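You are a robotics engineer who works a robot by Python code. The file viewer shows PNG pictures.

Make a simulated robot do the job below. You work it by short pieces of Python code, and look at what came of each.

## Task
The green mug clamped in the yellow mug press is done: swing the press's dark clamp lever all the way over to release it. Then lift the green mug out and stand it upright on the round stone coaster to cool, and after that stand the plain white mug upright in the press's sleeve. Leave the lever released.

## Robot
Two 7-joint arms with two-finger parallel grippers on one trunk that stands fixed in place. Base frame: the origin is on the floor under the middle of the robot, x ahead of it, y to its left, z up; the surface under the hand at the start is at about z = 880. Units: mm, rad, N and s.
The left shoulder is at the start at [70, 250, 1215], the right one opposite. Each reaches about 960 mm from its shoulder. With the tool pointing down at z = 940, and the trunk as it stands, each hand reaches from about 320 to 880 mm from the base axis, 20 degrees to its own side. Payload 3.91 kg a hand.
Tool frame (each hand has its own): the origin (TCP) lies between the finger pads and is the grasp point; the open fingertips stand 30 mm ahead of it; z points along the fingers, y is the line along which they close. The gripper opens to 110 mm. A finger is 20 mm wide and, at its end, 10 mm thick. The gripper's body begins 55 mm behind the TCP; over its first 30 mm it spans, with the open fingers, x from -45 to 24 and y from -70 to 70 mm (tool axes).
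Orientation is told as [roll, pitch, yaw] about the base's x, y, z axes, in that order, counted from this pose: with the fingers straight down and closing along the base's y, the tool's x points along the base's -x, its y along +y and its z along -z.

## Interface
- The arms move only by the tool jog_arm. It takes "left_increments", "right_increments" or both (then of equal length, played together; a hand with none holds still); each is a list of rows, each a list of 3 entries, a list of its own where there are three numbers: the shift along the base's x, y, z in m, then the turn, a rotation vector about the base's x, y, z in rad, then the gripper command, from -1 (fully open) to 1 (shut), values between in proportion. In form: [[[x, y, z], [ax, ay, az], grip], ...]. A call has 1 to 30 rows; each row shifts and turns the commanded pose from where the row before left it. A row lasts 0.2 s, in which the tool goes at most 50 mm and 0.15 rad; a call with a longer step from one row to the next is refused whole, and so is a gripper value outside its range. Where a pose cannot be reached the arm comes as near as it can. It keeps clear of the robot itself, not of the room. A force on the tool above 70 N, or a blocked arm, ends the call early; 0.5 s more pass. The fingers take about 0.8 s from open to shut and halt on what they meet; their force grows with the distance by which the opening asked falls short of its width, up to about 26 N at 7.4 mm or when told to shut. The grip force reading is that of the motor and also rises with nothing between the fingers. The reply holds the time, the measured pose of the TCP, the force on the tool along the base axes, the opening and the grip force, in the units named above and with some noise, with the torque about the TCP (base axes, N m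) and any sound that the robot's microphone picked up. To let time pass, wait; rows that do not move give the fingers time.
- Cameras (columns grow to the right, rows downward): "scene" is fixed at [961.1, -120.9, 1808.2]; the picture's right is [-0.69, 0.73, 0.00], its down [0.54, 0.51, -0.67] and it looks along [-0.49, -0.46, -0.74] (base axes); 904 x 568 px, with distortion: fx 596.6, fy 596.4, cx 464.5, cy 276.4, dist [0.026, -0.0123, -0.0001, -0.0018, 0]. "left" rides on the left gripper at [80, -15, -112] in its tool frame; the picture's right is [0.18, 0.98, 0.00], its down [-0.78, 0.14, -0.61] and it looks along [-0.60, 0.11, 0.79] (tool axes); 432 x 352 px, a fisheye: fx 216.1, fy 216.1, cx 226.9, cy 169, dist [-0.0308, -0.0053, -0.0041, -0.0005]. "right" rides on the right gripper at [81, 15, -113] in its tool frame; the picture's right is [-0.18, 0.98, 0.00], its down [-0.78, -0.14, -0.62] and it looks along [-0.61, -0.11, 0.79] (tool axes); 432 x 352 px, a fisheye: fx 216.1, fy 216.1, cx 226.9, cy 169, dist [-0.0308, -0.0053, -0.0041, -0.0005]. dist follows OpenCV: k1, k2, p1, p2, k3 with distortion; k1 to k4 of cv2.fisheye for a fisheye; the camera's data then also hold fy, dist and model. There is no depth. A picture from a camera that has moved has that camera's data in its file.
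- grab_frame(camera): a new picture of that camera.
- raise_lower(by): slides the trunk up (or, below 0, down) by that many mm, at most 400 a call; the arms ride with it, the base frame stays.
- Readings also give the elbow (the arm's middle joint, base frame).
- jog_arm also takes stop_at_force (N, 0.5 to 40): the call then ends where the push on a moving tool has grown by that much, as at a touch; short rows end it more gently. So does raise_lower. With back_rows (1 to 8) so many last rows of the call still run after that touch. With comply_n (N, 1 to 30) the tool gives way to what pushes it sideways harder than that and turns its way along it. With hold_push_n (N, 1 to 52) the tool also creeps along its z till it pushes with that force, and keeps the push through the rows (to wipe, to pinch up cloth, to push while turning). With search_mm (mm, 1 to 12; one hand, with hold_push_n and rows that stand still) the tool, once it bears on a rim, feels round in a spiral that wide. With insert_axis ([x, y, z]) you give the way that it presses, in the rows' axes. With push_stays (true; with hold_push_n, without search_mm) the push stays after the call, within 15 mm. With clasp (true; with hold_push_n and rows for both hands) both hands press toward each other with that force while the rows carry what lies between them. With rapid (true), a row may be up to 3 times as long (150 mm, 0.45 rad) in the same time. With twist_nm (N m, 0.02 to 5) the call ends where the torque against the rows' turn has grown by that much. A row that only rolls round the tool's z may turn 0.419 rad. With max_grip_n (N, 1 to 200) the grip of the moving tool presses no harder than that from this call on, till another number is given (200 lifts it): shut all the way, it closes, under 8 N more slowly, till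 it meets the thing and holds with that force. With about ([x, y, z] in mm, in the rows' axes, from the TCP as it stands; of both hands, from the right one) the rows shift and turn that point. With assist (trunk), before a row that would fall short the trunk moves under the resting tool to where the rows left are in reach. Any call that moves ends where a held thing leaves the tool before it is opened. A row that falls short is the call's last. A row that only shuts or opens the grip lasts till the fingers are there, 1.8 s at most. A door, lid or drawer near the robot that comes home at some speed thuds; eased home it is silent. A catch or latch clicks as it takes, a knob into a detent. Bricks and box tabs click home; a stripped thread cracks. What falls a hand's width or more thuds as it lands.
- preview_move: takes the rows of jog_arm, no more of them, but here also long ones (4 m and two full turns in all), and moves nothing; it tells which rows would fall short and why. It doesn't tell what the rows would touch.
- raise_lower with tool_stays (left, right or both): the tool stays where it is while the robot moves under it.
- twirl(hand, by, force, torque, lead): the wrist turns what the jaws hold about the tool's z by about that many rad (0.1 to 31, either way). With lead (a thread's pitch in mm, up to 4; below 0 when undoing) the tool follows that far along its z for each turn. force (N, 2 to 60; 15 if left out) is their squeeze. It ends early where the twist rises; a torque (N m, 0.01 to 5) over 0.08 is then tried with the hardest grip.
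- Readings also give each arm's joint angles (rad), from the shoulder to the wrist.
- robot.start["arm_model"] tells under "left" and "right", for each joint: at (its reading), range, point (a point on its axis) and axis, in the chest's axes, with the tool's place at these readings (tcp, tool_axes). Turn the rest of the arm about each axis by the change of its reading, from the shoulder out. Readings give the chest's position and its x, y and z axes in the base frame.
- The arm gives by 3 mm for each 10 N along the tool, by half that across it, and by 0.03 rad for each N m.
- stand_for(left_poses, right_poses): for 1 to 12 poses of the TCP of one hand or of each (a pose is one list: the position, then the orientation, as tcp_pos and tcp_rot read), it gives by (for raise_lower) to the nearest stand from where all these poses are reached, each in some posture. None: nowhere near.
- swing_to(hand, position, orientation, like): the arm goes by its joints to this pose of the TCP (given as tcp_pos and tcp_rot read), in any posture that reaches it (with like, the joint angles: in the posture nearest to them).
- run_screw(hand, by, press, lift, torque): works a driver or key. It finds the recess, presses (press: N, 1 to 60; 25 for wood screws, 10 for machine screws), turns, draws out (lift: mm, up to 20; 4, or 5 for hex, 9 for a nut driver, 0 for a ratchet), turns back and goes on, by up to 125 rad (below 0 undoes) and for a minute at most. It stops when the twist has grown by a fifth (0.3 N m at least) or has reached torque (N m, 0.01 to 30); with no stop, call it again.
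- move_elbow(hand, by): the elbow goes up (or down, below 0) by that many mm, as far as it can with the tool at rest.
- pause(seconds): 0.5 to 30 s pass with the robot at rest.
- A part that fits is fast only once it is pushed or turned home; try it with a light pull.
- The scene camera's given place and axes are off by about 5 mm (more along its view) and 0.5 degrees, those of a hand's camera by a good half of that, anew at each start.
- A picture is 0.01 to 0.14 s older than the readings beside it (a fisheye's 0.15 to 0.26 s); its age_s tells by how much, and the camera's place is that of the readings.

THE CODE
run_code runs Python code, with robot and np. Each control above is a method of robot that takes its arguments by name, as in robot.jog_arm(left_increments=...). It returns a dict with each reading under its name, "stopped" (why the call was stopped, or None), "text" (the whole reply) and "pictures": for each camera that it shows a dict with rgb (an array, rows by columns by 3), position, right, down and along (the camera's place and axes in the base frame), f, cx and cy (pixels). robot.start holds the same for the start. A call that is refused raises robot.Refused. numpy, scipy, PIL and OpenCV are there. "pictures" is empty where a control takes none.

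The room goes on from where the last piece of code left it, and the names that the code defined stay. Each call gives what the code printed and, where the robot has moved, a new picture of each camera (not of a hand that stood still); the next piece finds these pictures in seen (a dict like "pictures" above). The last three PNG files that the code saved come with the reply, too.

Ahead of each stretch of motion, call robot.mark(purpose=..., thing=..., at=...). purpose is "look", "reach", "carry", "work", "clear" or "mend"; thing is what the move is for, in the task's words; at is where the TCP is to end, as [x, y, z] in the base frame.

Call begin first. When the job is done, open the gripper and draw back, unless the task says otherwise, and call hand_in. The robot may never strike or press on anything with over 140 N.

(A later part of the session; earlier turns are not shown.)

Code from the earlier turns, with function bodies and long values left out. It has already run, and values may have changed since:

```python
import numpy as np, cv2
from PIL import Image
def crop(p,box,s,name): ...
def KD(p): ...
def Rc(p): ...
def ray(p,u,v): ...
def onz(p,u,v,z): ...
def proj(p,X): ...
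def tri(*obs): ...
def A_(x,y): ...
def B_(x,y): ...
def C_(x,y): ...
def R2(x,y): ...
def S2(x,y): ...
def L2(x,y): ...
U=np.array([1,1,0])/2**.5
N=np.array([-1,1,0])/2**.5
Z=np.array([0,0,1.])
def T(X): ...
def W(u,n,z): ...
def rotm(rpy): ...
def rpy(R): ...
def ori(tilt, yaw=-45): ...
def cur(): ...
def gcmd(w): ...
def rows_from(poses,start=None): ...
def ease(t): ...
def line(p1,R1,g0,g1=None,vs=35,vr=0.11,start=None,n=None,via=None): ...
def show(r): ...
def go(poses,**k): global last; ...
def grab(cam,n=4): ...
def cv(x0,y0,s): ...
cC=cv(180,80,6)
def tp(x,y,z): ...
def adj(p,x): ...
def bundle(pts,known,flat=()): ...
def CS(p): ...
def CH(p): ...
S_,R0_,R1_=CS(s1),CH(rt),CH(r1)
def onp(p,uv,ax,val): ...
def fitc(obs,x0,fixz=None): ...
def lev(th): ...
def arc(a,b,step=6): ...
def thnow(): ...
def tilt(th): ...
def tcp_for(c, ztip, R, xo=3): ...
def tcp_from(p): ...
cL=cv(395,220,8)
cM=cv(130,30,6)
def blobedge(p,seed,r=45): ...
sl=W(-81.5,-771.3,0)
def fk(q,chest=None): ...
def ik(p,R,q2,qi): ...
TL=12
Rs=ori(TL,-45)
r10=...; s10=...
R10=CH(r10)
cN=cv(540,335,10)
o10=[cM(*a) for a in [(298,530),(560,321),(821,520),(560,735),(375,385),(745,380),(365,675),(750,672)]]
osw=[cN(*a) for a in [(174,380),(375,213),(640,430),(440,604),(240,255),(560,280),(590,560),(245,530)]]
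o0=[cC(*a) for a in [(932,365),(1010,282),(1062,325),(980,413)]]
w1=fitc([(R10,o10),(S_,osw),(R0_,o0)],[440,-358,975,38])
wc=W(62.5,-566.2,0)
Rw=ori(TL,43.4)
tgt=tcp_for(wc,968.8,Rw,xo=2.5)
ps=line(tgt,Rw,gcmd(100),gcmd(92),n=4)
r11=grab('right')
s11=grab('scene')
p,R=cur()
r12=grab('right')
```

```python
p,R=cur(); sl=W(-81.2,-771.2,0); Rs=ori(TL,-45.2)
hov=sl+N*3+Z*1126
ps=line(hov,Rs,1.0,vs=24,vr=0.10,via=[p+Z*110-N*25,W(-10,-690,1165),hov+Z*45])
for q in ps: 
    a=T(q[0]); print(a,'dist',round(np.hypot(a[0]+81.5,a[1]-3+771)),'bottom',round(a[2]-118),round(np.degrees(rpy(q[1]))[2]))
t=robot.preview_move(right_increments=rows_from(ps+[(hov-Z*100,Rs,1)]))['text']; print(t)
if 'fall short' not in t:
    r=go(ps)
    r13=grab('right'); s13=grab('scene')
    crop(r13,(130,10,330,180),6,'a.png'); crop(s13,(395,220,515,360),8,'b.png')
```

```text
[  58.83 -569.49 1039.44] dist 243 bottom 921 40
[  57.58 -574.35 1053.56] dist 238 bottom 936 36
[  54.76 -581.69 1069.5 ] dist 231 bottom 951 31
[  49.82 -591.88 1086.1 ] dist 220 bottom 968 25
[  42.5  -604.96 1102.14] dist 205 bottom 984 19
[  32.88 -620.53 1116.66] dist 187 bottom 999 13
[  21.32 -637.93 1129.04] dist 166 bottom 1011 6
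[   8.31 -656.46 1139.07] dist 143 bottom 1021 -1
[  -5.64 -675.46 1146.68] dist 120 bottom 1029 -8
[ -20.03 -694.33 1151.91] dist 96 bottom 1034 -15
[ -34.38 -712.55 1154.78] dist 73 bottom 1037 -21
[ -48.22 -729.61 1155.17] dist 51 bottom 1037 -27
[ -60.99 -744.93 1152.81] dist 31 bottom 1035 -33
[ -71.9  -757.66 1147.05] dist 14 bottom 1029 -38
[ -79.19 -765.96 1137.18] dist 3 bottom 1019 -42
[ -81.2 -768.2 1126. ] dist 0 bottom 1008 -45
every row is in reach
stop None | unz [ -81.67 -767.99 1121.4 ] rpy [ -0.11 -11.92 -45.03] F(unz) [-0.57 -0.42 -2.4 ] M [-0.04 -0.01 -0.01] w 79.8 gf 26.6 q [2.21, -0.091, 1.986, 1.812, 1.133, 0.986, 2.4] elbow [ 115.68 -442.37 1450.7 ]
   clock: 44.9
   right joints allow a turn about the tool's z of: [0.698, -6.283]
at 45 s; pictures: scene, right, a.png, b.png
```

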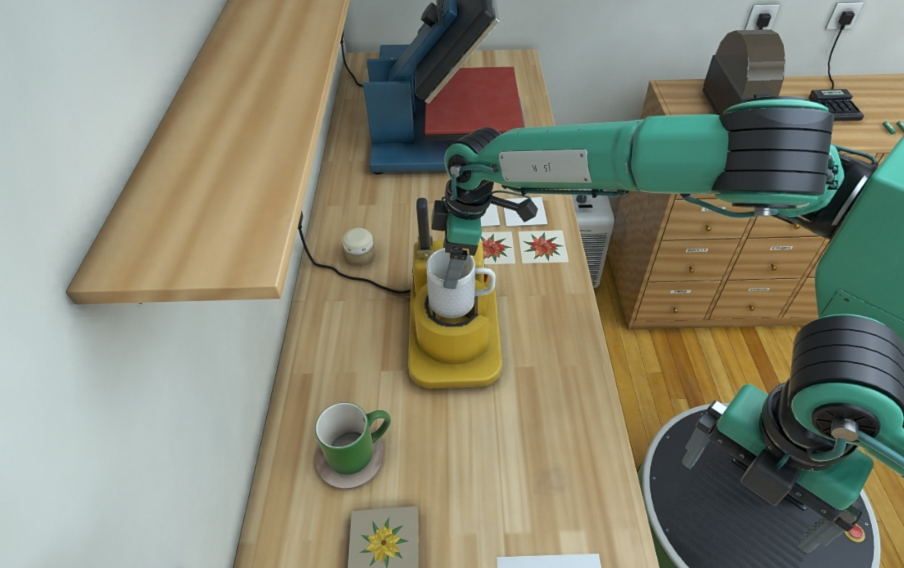

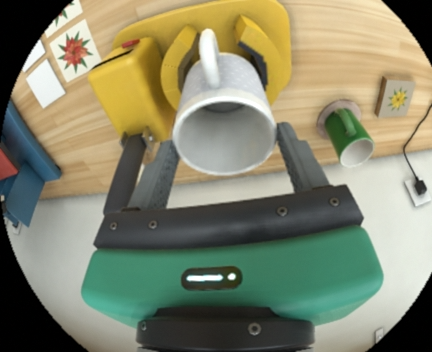

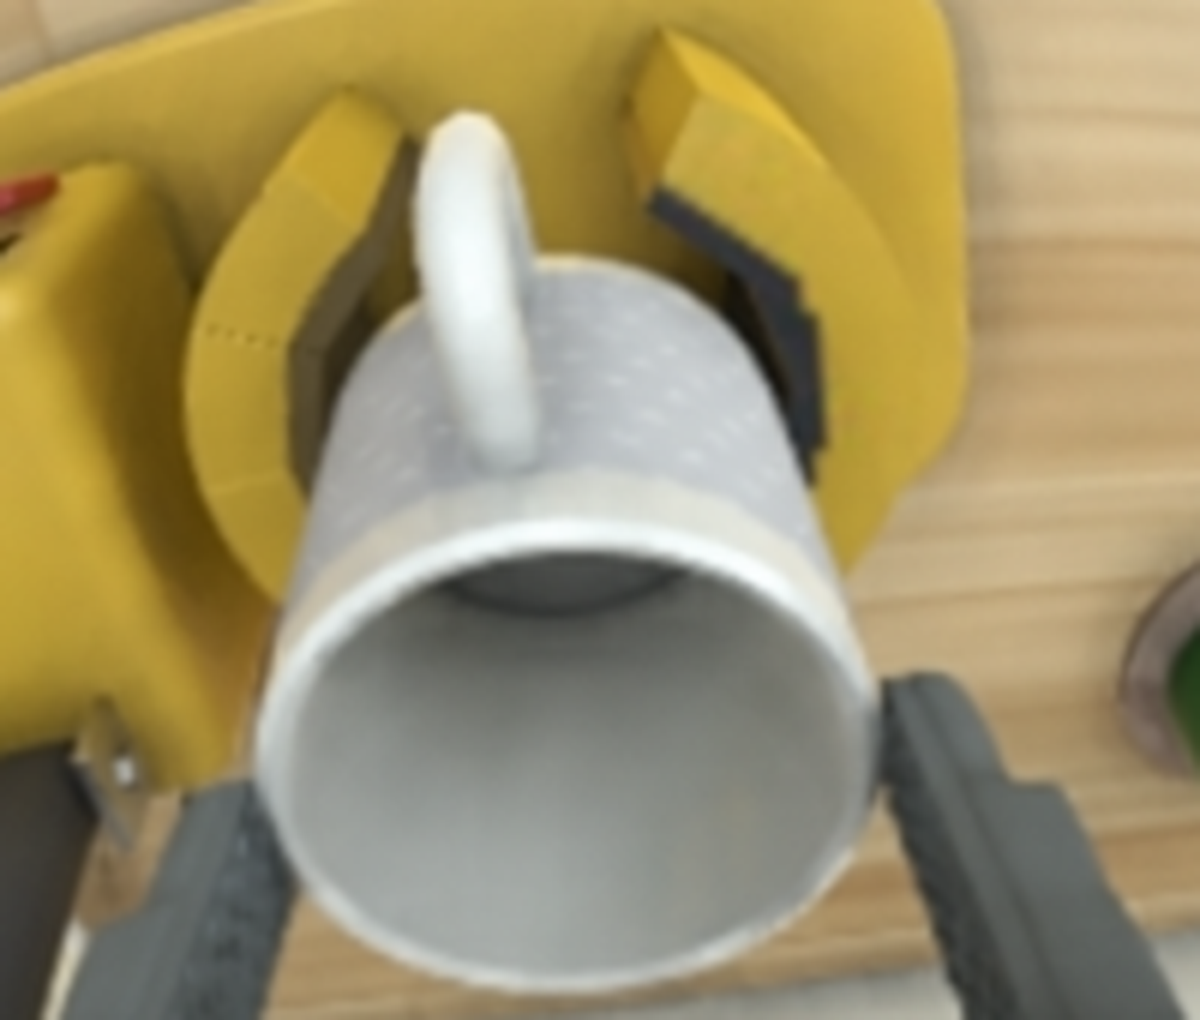

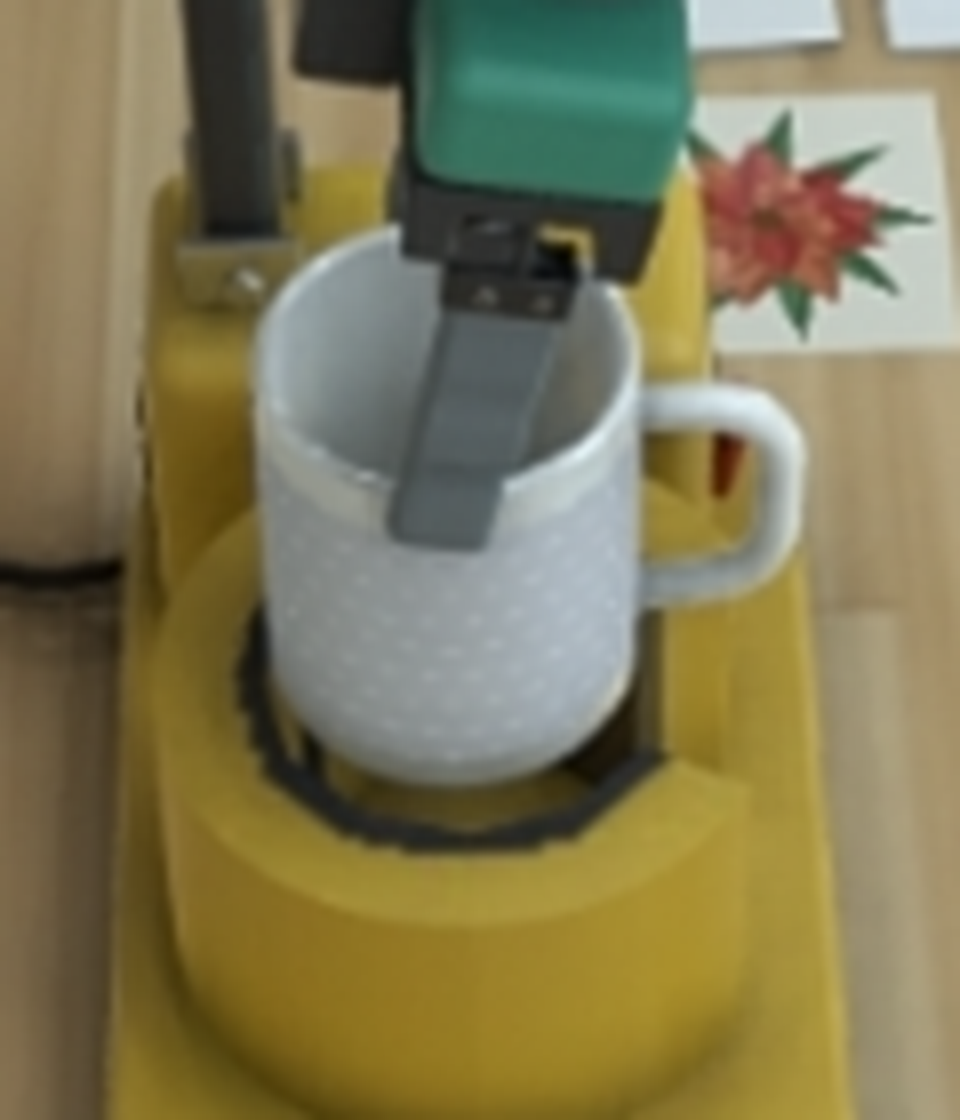

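```python
R13=CH(r13); cO=cv(130,10,6); cP=cv(405,260,9)
p,R=tcp_from(r13); print('tcp',T(p),np.degrees(rpy(R)))
print('scene: bore'); b=fitc([(S_,[cP(*a) for a in [(205,405),(437,222),(440,570),(265,290),(245,500),(330,555),(560,545),(545,243),(630,298),(635,485)]])],[486,-600,995,43],fixz=995)
print('scene: sleeve outer'); fitc([(S_,[cP(*a) for a in [(82,415),(440,131),(440,683),(180,595),(660,620),(200,205),(640,180),(752,527),(733,250)]])],[486,-600,995,69],fixz=995)
print('hand: sleeve outer'); fitc([(R13,[cO(*a) for a in [(185,390),(262,188),(230,540),(700,95),(850,565),(912,400),(830,170)]])],[486,-600,995,69],fixz=995)
print('rim'); m=fitc([(R13,[cO(*a) for a in [(275,760),(570,534),(865,750),(570,984),(370,600),(780,600),(380,930),(770,915)]]),(S_,[cL(*a) for a in [(263,360),(632,360),(310,262),(320,452),(570,458)]])],[484,-600,1100,37])
for z in (1010,1030,1060,1085):
    out=[]
    for uv in ([(270,670),(633,670)] if z==1010 else [(267,590),(637,570)] if z==1030 else [(262,490),(640,450)] if z==1060 else [(257,400),(641,370)]): out.append(T(onp(S_,cL(*uv),U,-81)))
    print(out[0],out[1],'mid n',(out[0][1]+out[1][1])/2,'dia',out[1][1]-out[0][1])
for uv in [(650,208),(665,183),(700,95),(365,228),(322,350),(735,272)]: print('hand view sleeve',T(onp(R13,cO(*uv),Z,995)))
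for uv in [(570,256),(690,295),(400,315),(350,385),(755,370)]: print('hand view mug base',T(onp(R13,cO(*uv),Z,p[2]-114)))
im=Image.fromarray(r13['rgb'].astype(np.uint8)).crop((130,10,330,180)).resize((1200,1020),Image.LANCZOS); a=np.array(im)
an=np.linspace(0,2*np.pi,200)
def circ(c,r,z): return np.c_[c[0]+r*np.cos(an),c[1]+r*np.sin(an),np.full(200,z)]
def draw(a,cam,X,x0,y0,s,col):
    for q in proj(cam,X): cv2.circle(a,(int((q[0]-x0+.5)*s),int((q[1]-y0+.5)*s)),1,col,-1)
draw(a,R13,circ(b,b[3],995),130,10,6,(255,0,0)); draw(a,R13,circ(m,39.5,m[2]-90),130,10,6,(0,0,255)); Image.fromarray(a).save('a.png')
a=np.array(Image.fromarray(s13['rgb'].astype(np.uint8)).crop((395,220,515,360)).resize((960,1120),Image.LANCZOS))
draw(a,S_,circ(b,b[3],995),395,220,8,(255,0,0)); draw(a,S_,circ(m,39.5,m[2]-90),395,220,8,(0,0,255));draw(a,S_,circ(m,m[3],m[2]),395,220,8,(0,0,255)); Image.fromarray(a).save('b.png')
```

```text
tcp [ -81.29 -768.   1122.36] [ -0.23 -11.85 -45.18]
scene: bore
circle unz [ -83.18 -770.48  995.  ] r 45.0 rms 0.25
scene: sleeve outer
circle unz [ -82.88 -770.27  995.  ] r 69.9 rms 0.22
hand: sleeve outer
circle unz [ -82.02 -769.78  995.  ] r 68.6 rms 0.44
rim
circle unz [ -81.75 -772.55 1096.05] r 37.3 rms 0.62
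[ -81.   -814.04  999.46] [ -81.   -734.17  995.9 ] mid n -774.1060725475018 dia 79.8734291364899
[ -81.  -813.3 1026.3] [ -81.   -733.45 1029.44] mid n -773.3731330471762 dia 79.8528293711912
[ -81.   -812.67 1058.48] [ -81.   -733.   1067.68] mid n -772.8340076361069 dia 79.66953964686525
[ -81.   -812.23 1086.2 ] [ -81.   -732.92 1092.05] mid n -772.5726212204352 dia 79.30631119438078
hand view sleeve [ -57.7  -731.92  995.  ]
hand view sleeve [ -54.46 -727.6   995.  ]
hand view sleeve [ -46.23 -712.04  995.  ]
hand view sleeve [-105.83 -725.36  995.  ]
hand view sleeve [-119.52 -746.82  995.  ]
hand view sleeve [ -44.9  -746.52  995.  ]
hand view mug base [ -72.23 -734.08 1008.36]
hand view mug base [ -54.06 -744.64 1008.36]
hand view mug base [-101.71 -738.67 1008.36]
hand view mug base [-113.38 -749.6  1008.36]
hand view mug base [ -44.94 -760.61 1008.36]
at 45 s; pictures: a.png, b.png
```

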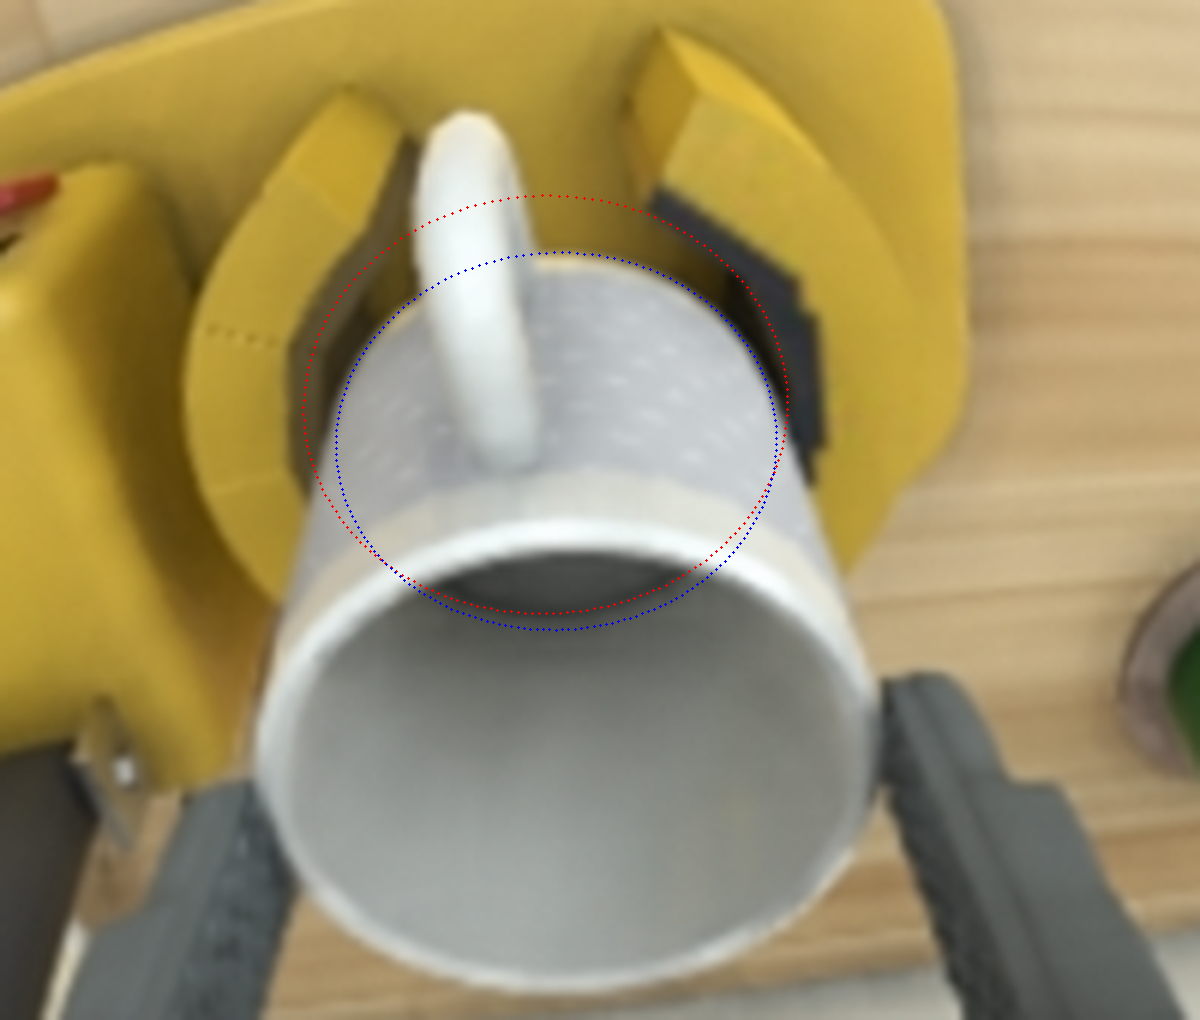

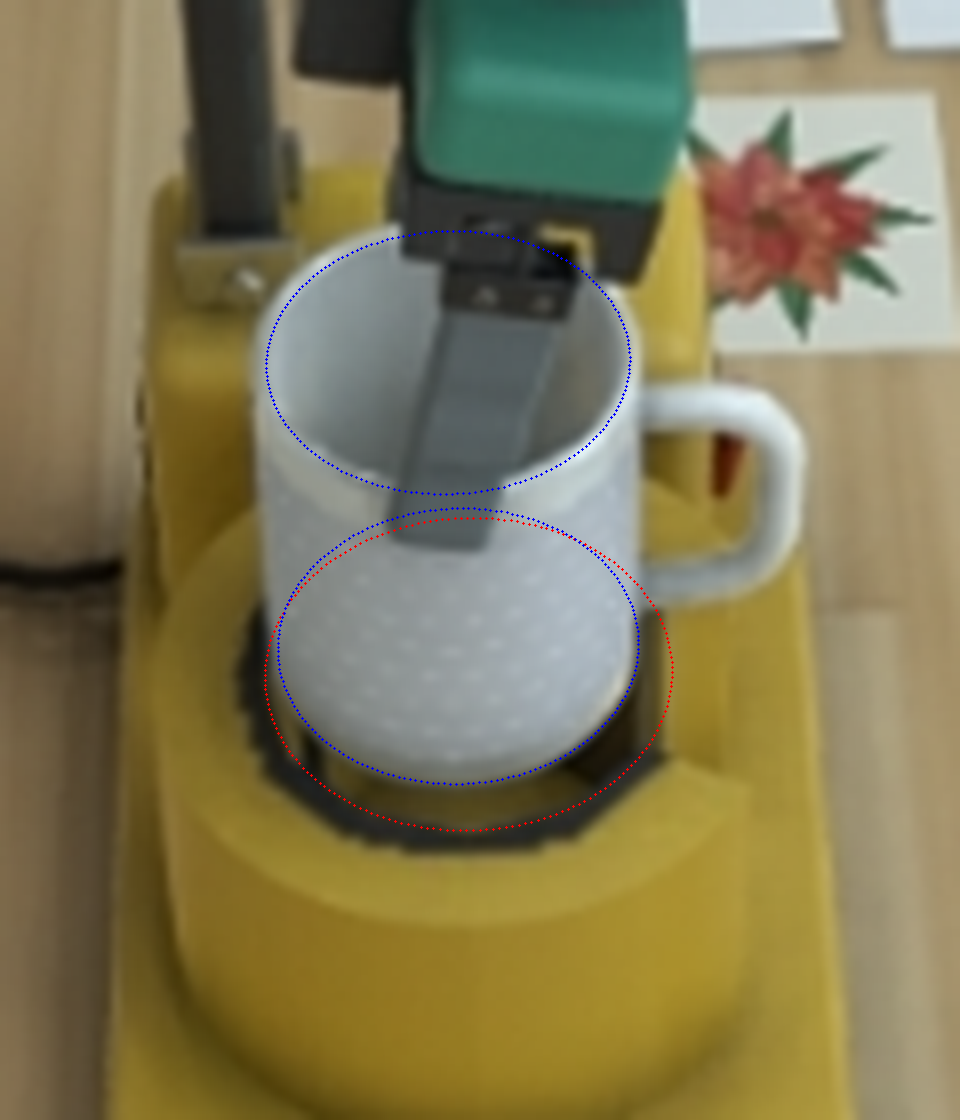

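```python
p,R=cur(); q=p+N*3.4+U*0.2
ps=[(q-Z*2,R,1.0)]+line(np.r_[q[:2],1026.0],R,1.0,n=20,start=(q-Z*2,R))
r=go(ps,stop_at_force=4)
r14=grab('right'); s14=grab('scene')
crop(r14,(130,10,330,180),6,'a.png'); crop(s14,(395,220,515,360),8,'b.png')
```

```text
stop stopped in row 21 (right hand): the force on the tool changed by as much as was asked; the commanded pose now lies on the row's line, as far along as the tool got | unz [ -80.75 -765.23 1030.4 ] rpy [ -0.11 -11.92 -45.03] F(unz) [ 0.21  0.78 -1.5 ] M [ 0.   -0.04  0.03] w 79.8 gf 25.6 q [2.114, -0.028, 2.115, 1.848, 1.29, 0.831, 2.29] elbow [ 111.37 -475.81 1419.6 ]
   clock: 50.0
   right joints allow a turn about the tool's z of: [0.698, -6.109]
   stopped in row 21 (right hand): the force on the tool changed by as much as was asked; the commanded pose now lies on the row's line, as far along as the tool got
at 50 s; pictures: scene, right, a.png, b.png
```

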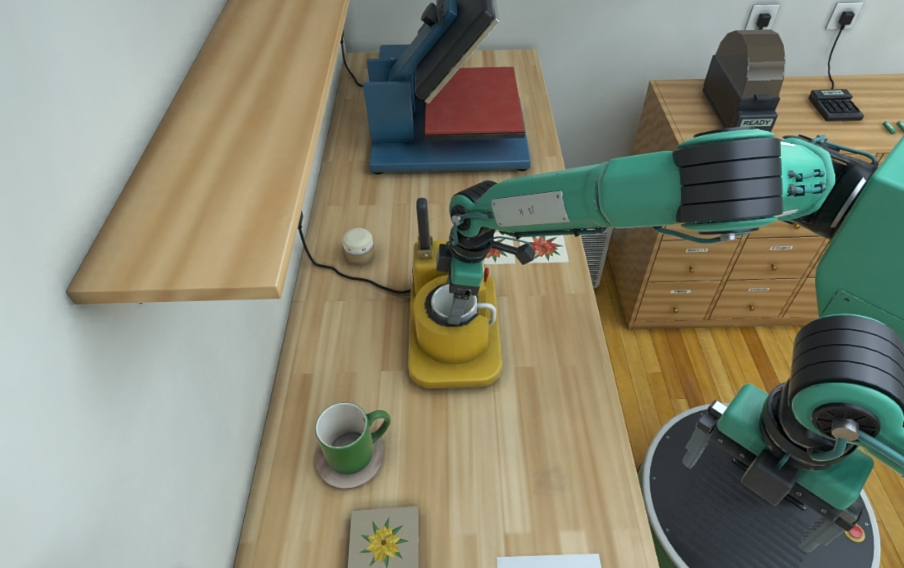

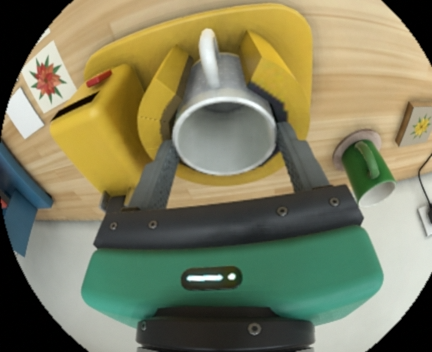

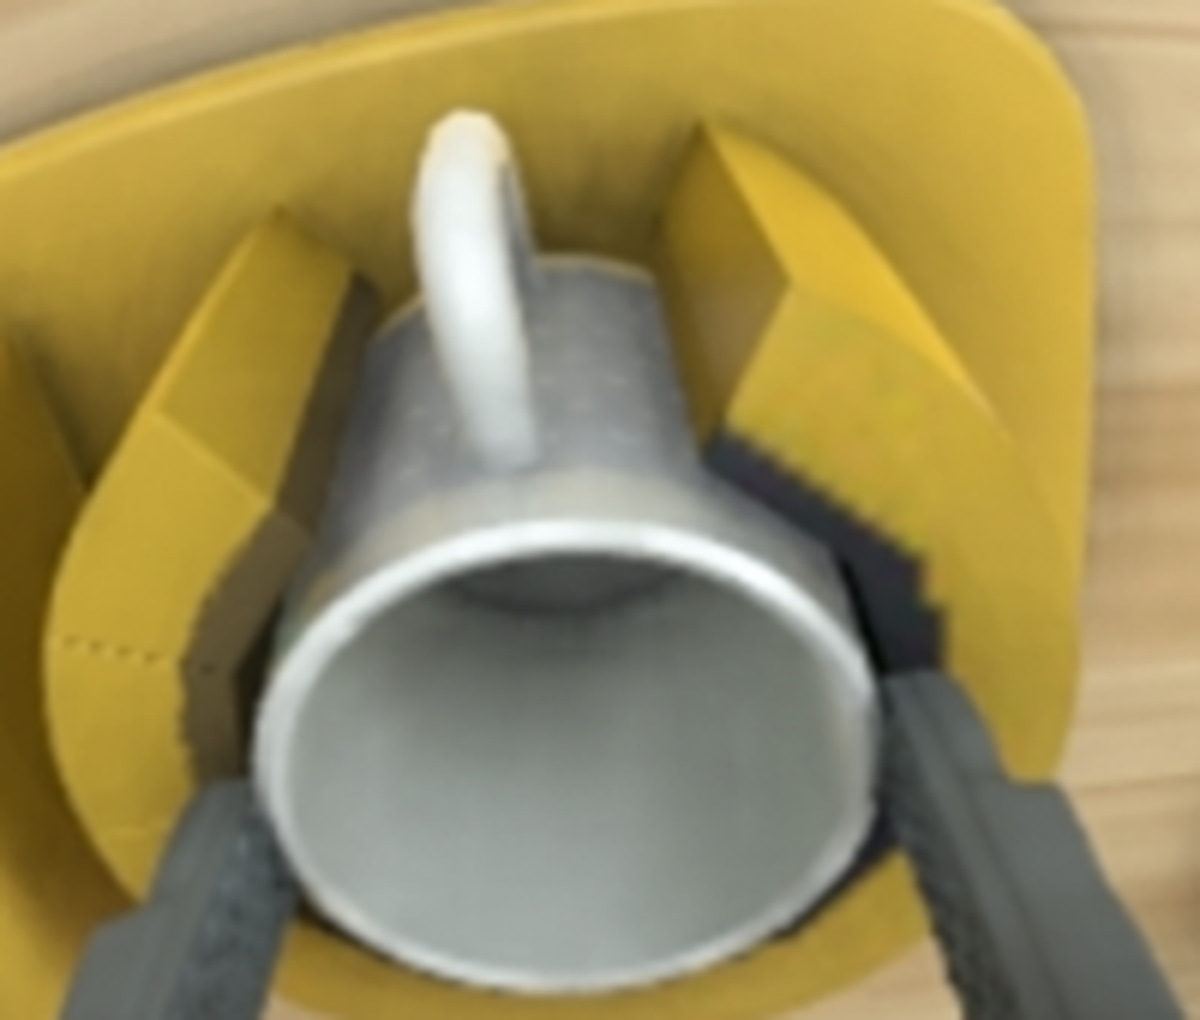

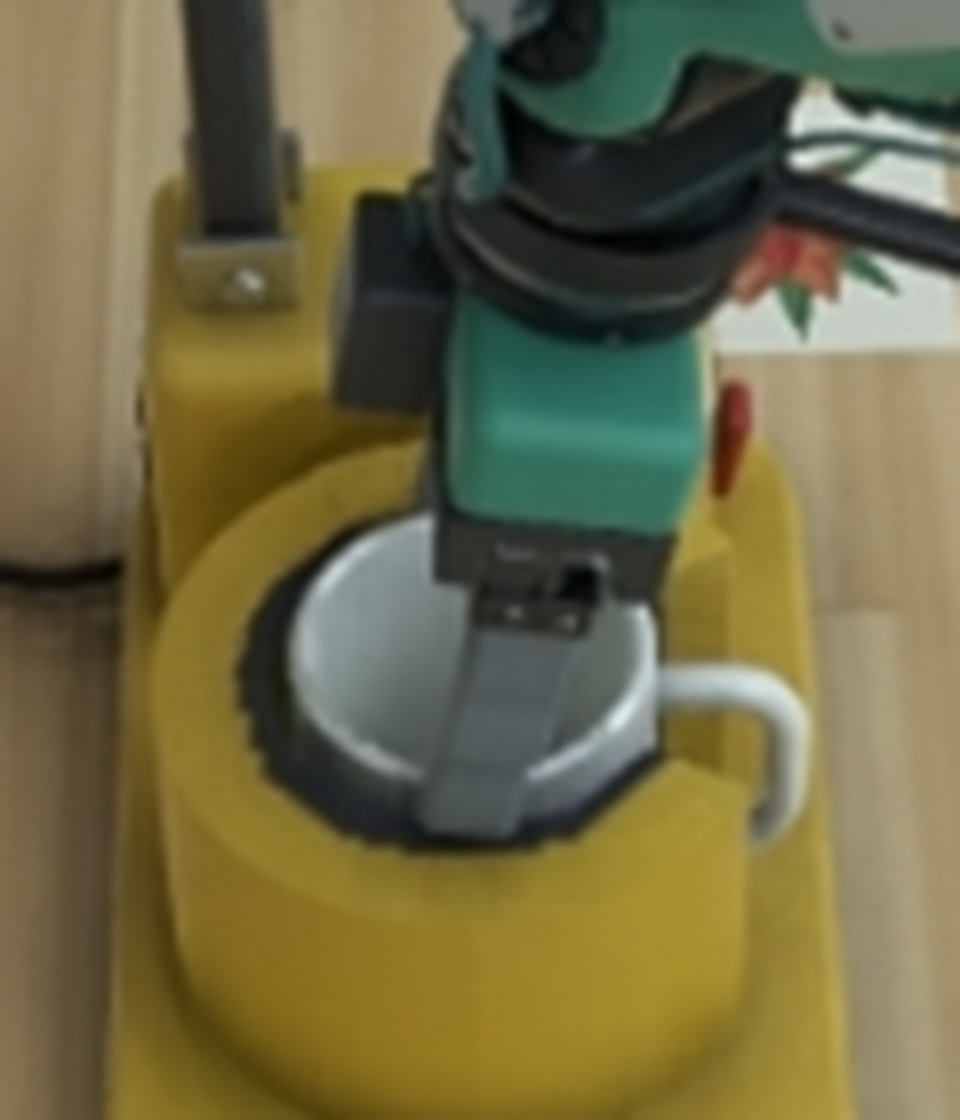

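```python
p,R=cur(); end=W(-85,-665,1185)
robot.mark(purpose="clear",thing="the plain white mug",at=list(map(float,end)))
q=p-Z*0.5
ps=[(q,R,1.0),(q,R,gcmd(98))]+line(end,R,gcmd(98),-1.0,vs=28,via=[q+Z*100],start=(q,R))
t=robot.preview_move(right_increments=rows_from(ps))['text']; print(t)
if 'fall short' not in t:
    r=go(ps)
    r15=grab('right'); s15=grab('scene')
    crop(s15,(290,180,540,500),4,'a.png'); crop(r15,(130,60,390,220),5,'b.png')
```

```text
every row is in reach
stop None | unz [ -85.28 -663.69 1185.2 ] rpy [ -0.11 -12.38 -44.98] F(unz) [-0.42  0.14 -1.  ] M [-0.04 -0.02 -0.02] w 108.6 gf 0.2 q [2.381, -0.293, 1.906, 2.087, 1.056, 1.038, 2.33] elbow [ 134.92 -352.85 1496.9 ]
   clock: 52.5
   right joints allow a turn about the tool's z of: [0.698, -6.283]
at 53 s; pictures: scene, right, a.png, b.png
```

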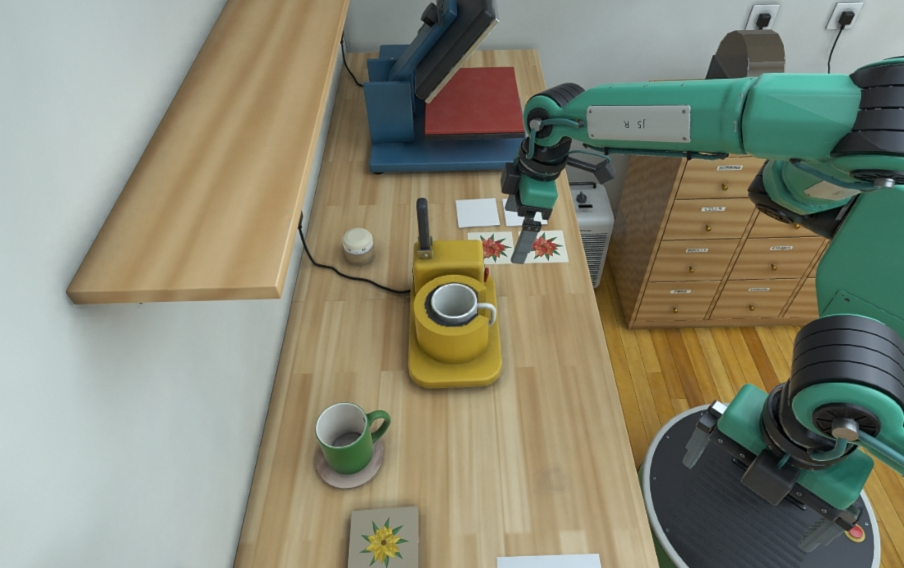

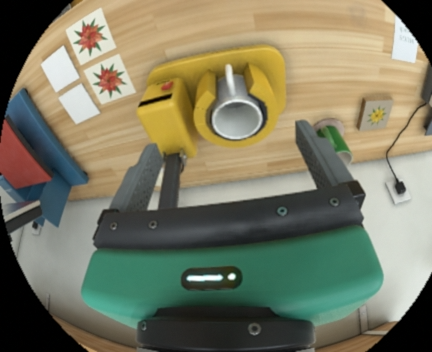

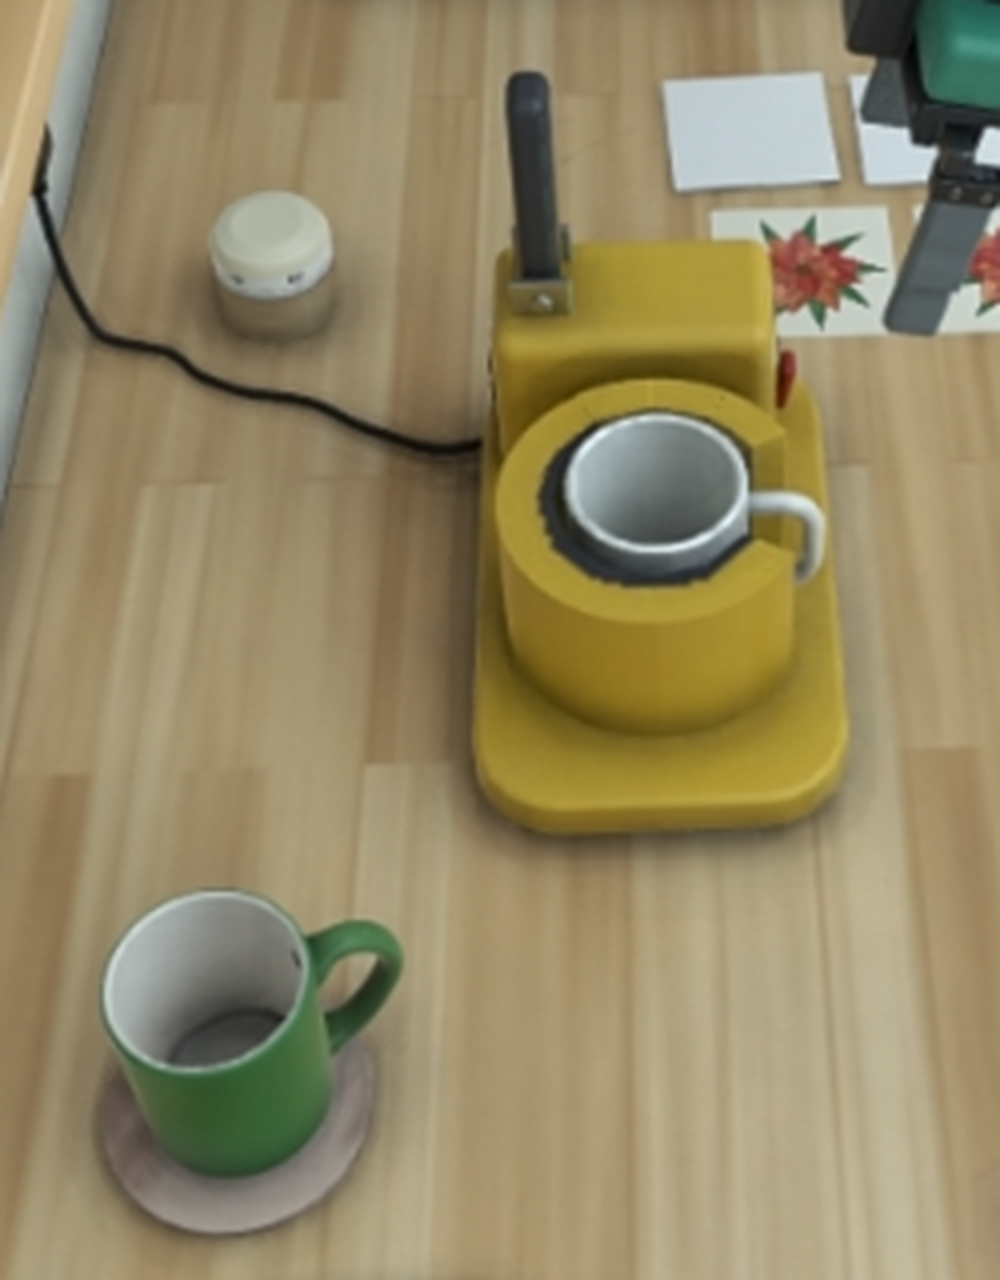

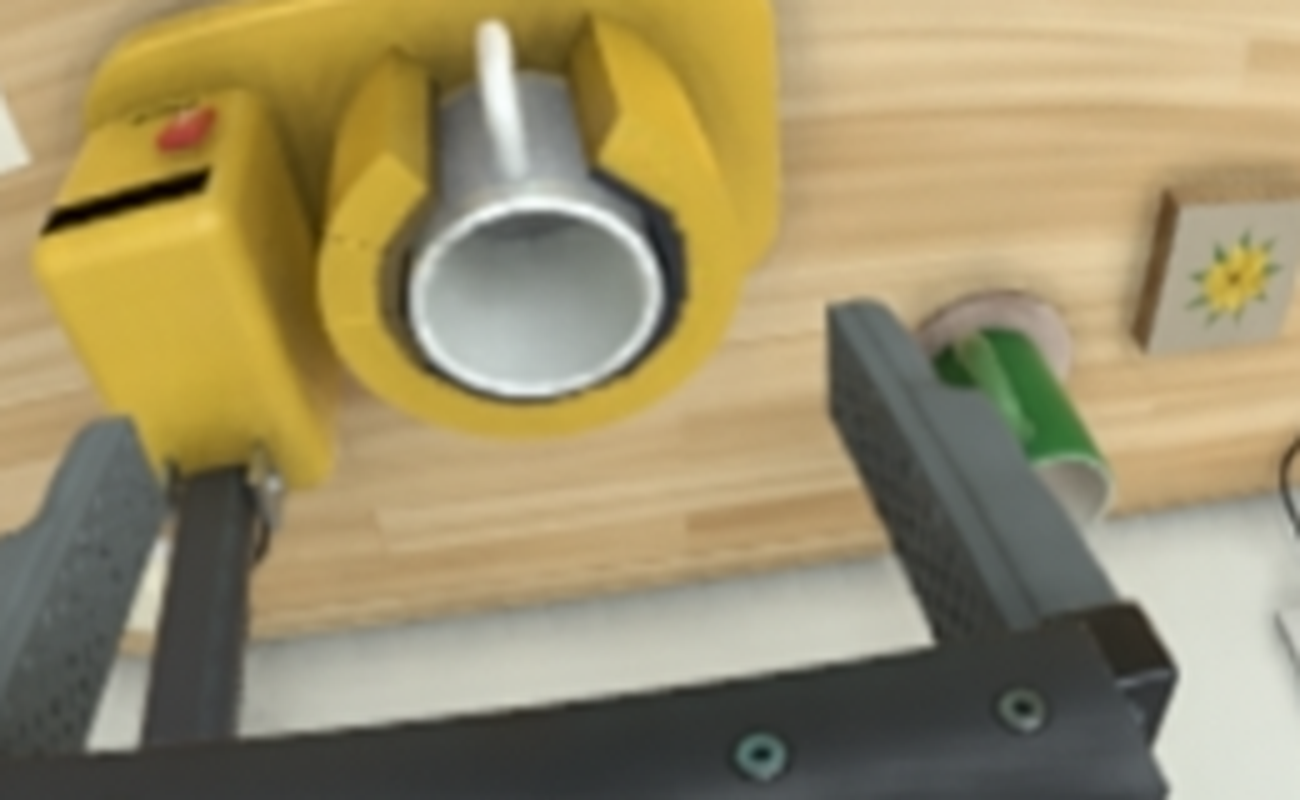

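Request:
hand_in()

```text
Handed in.
```

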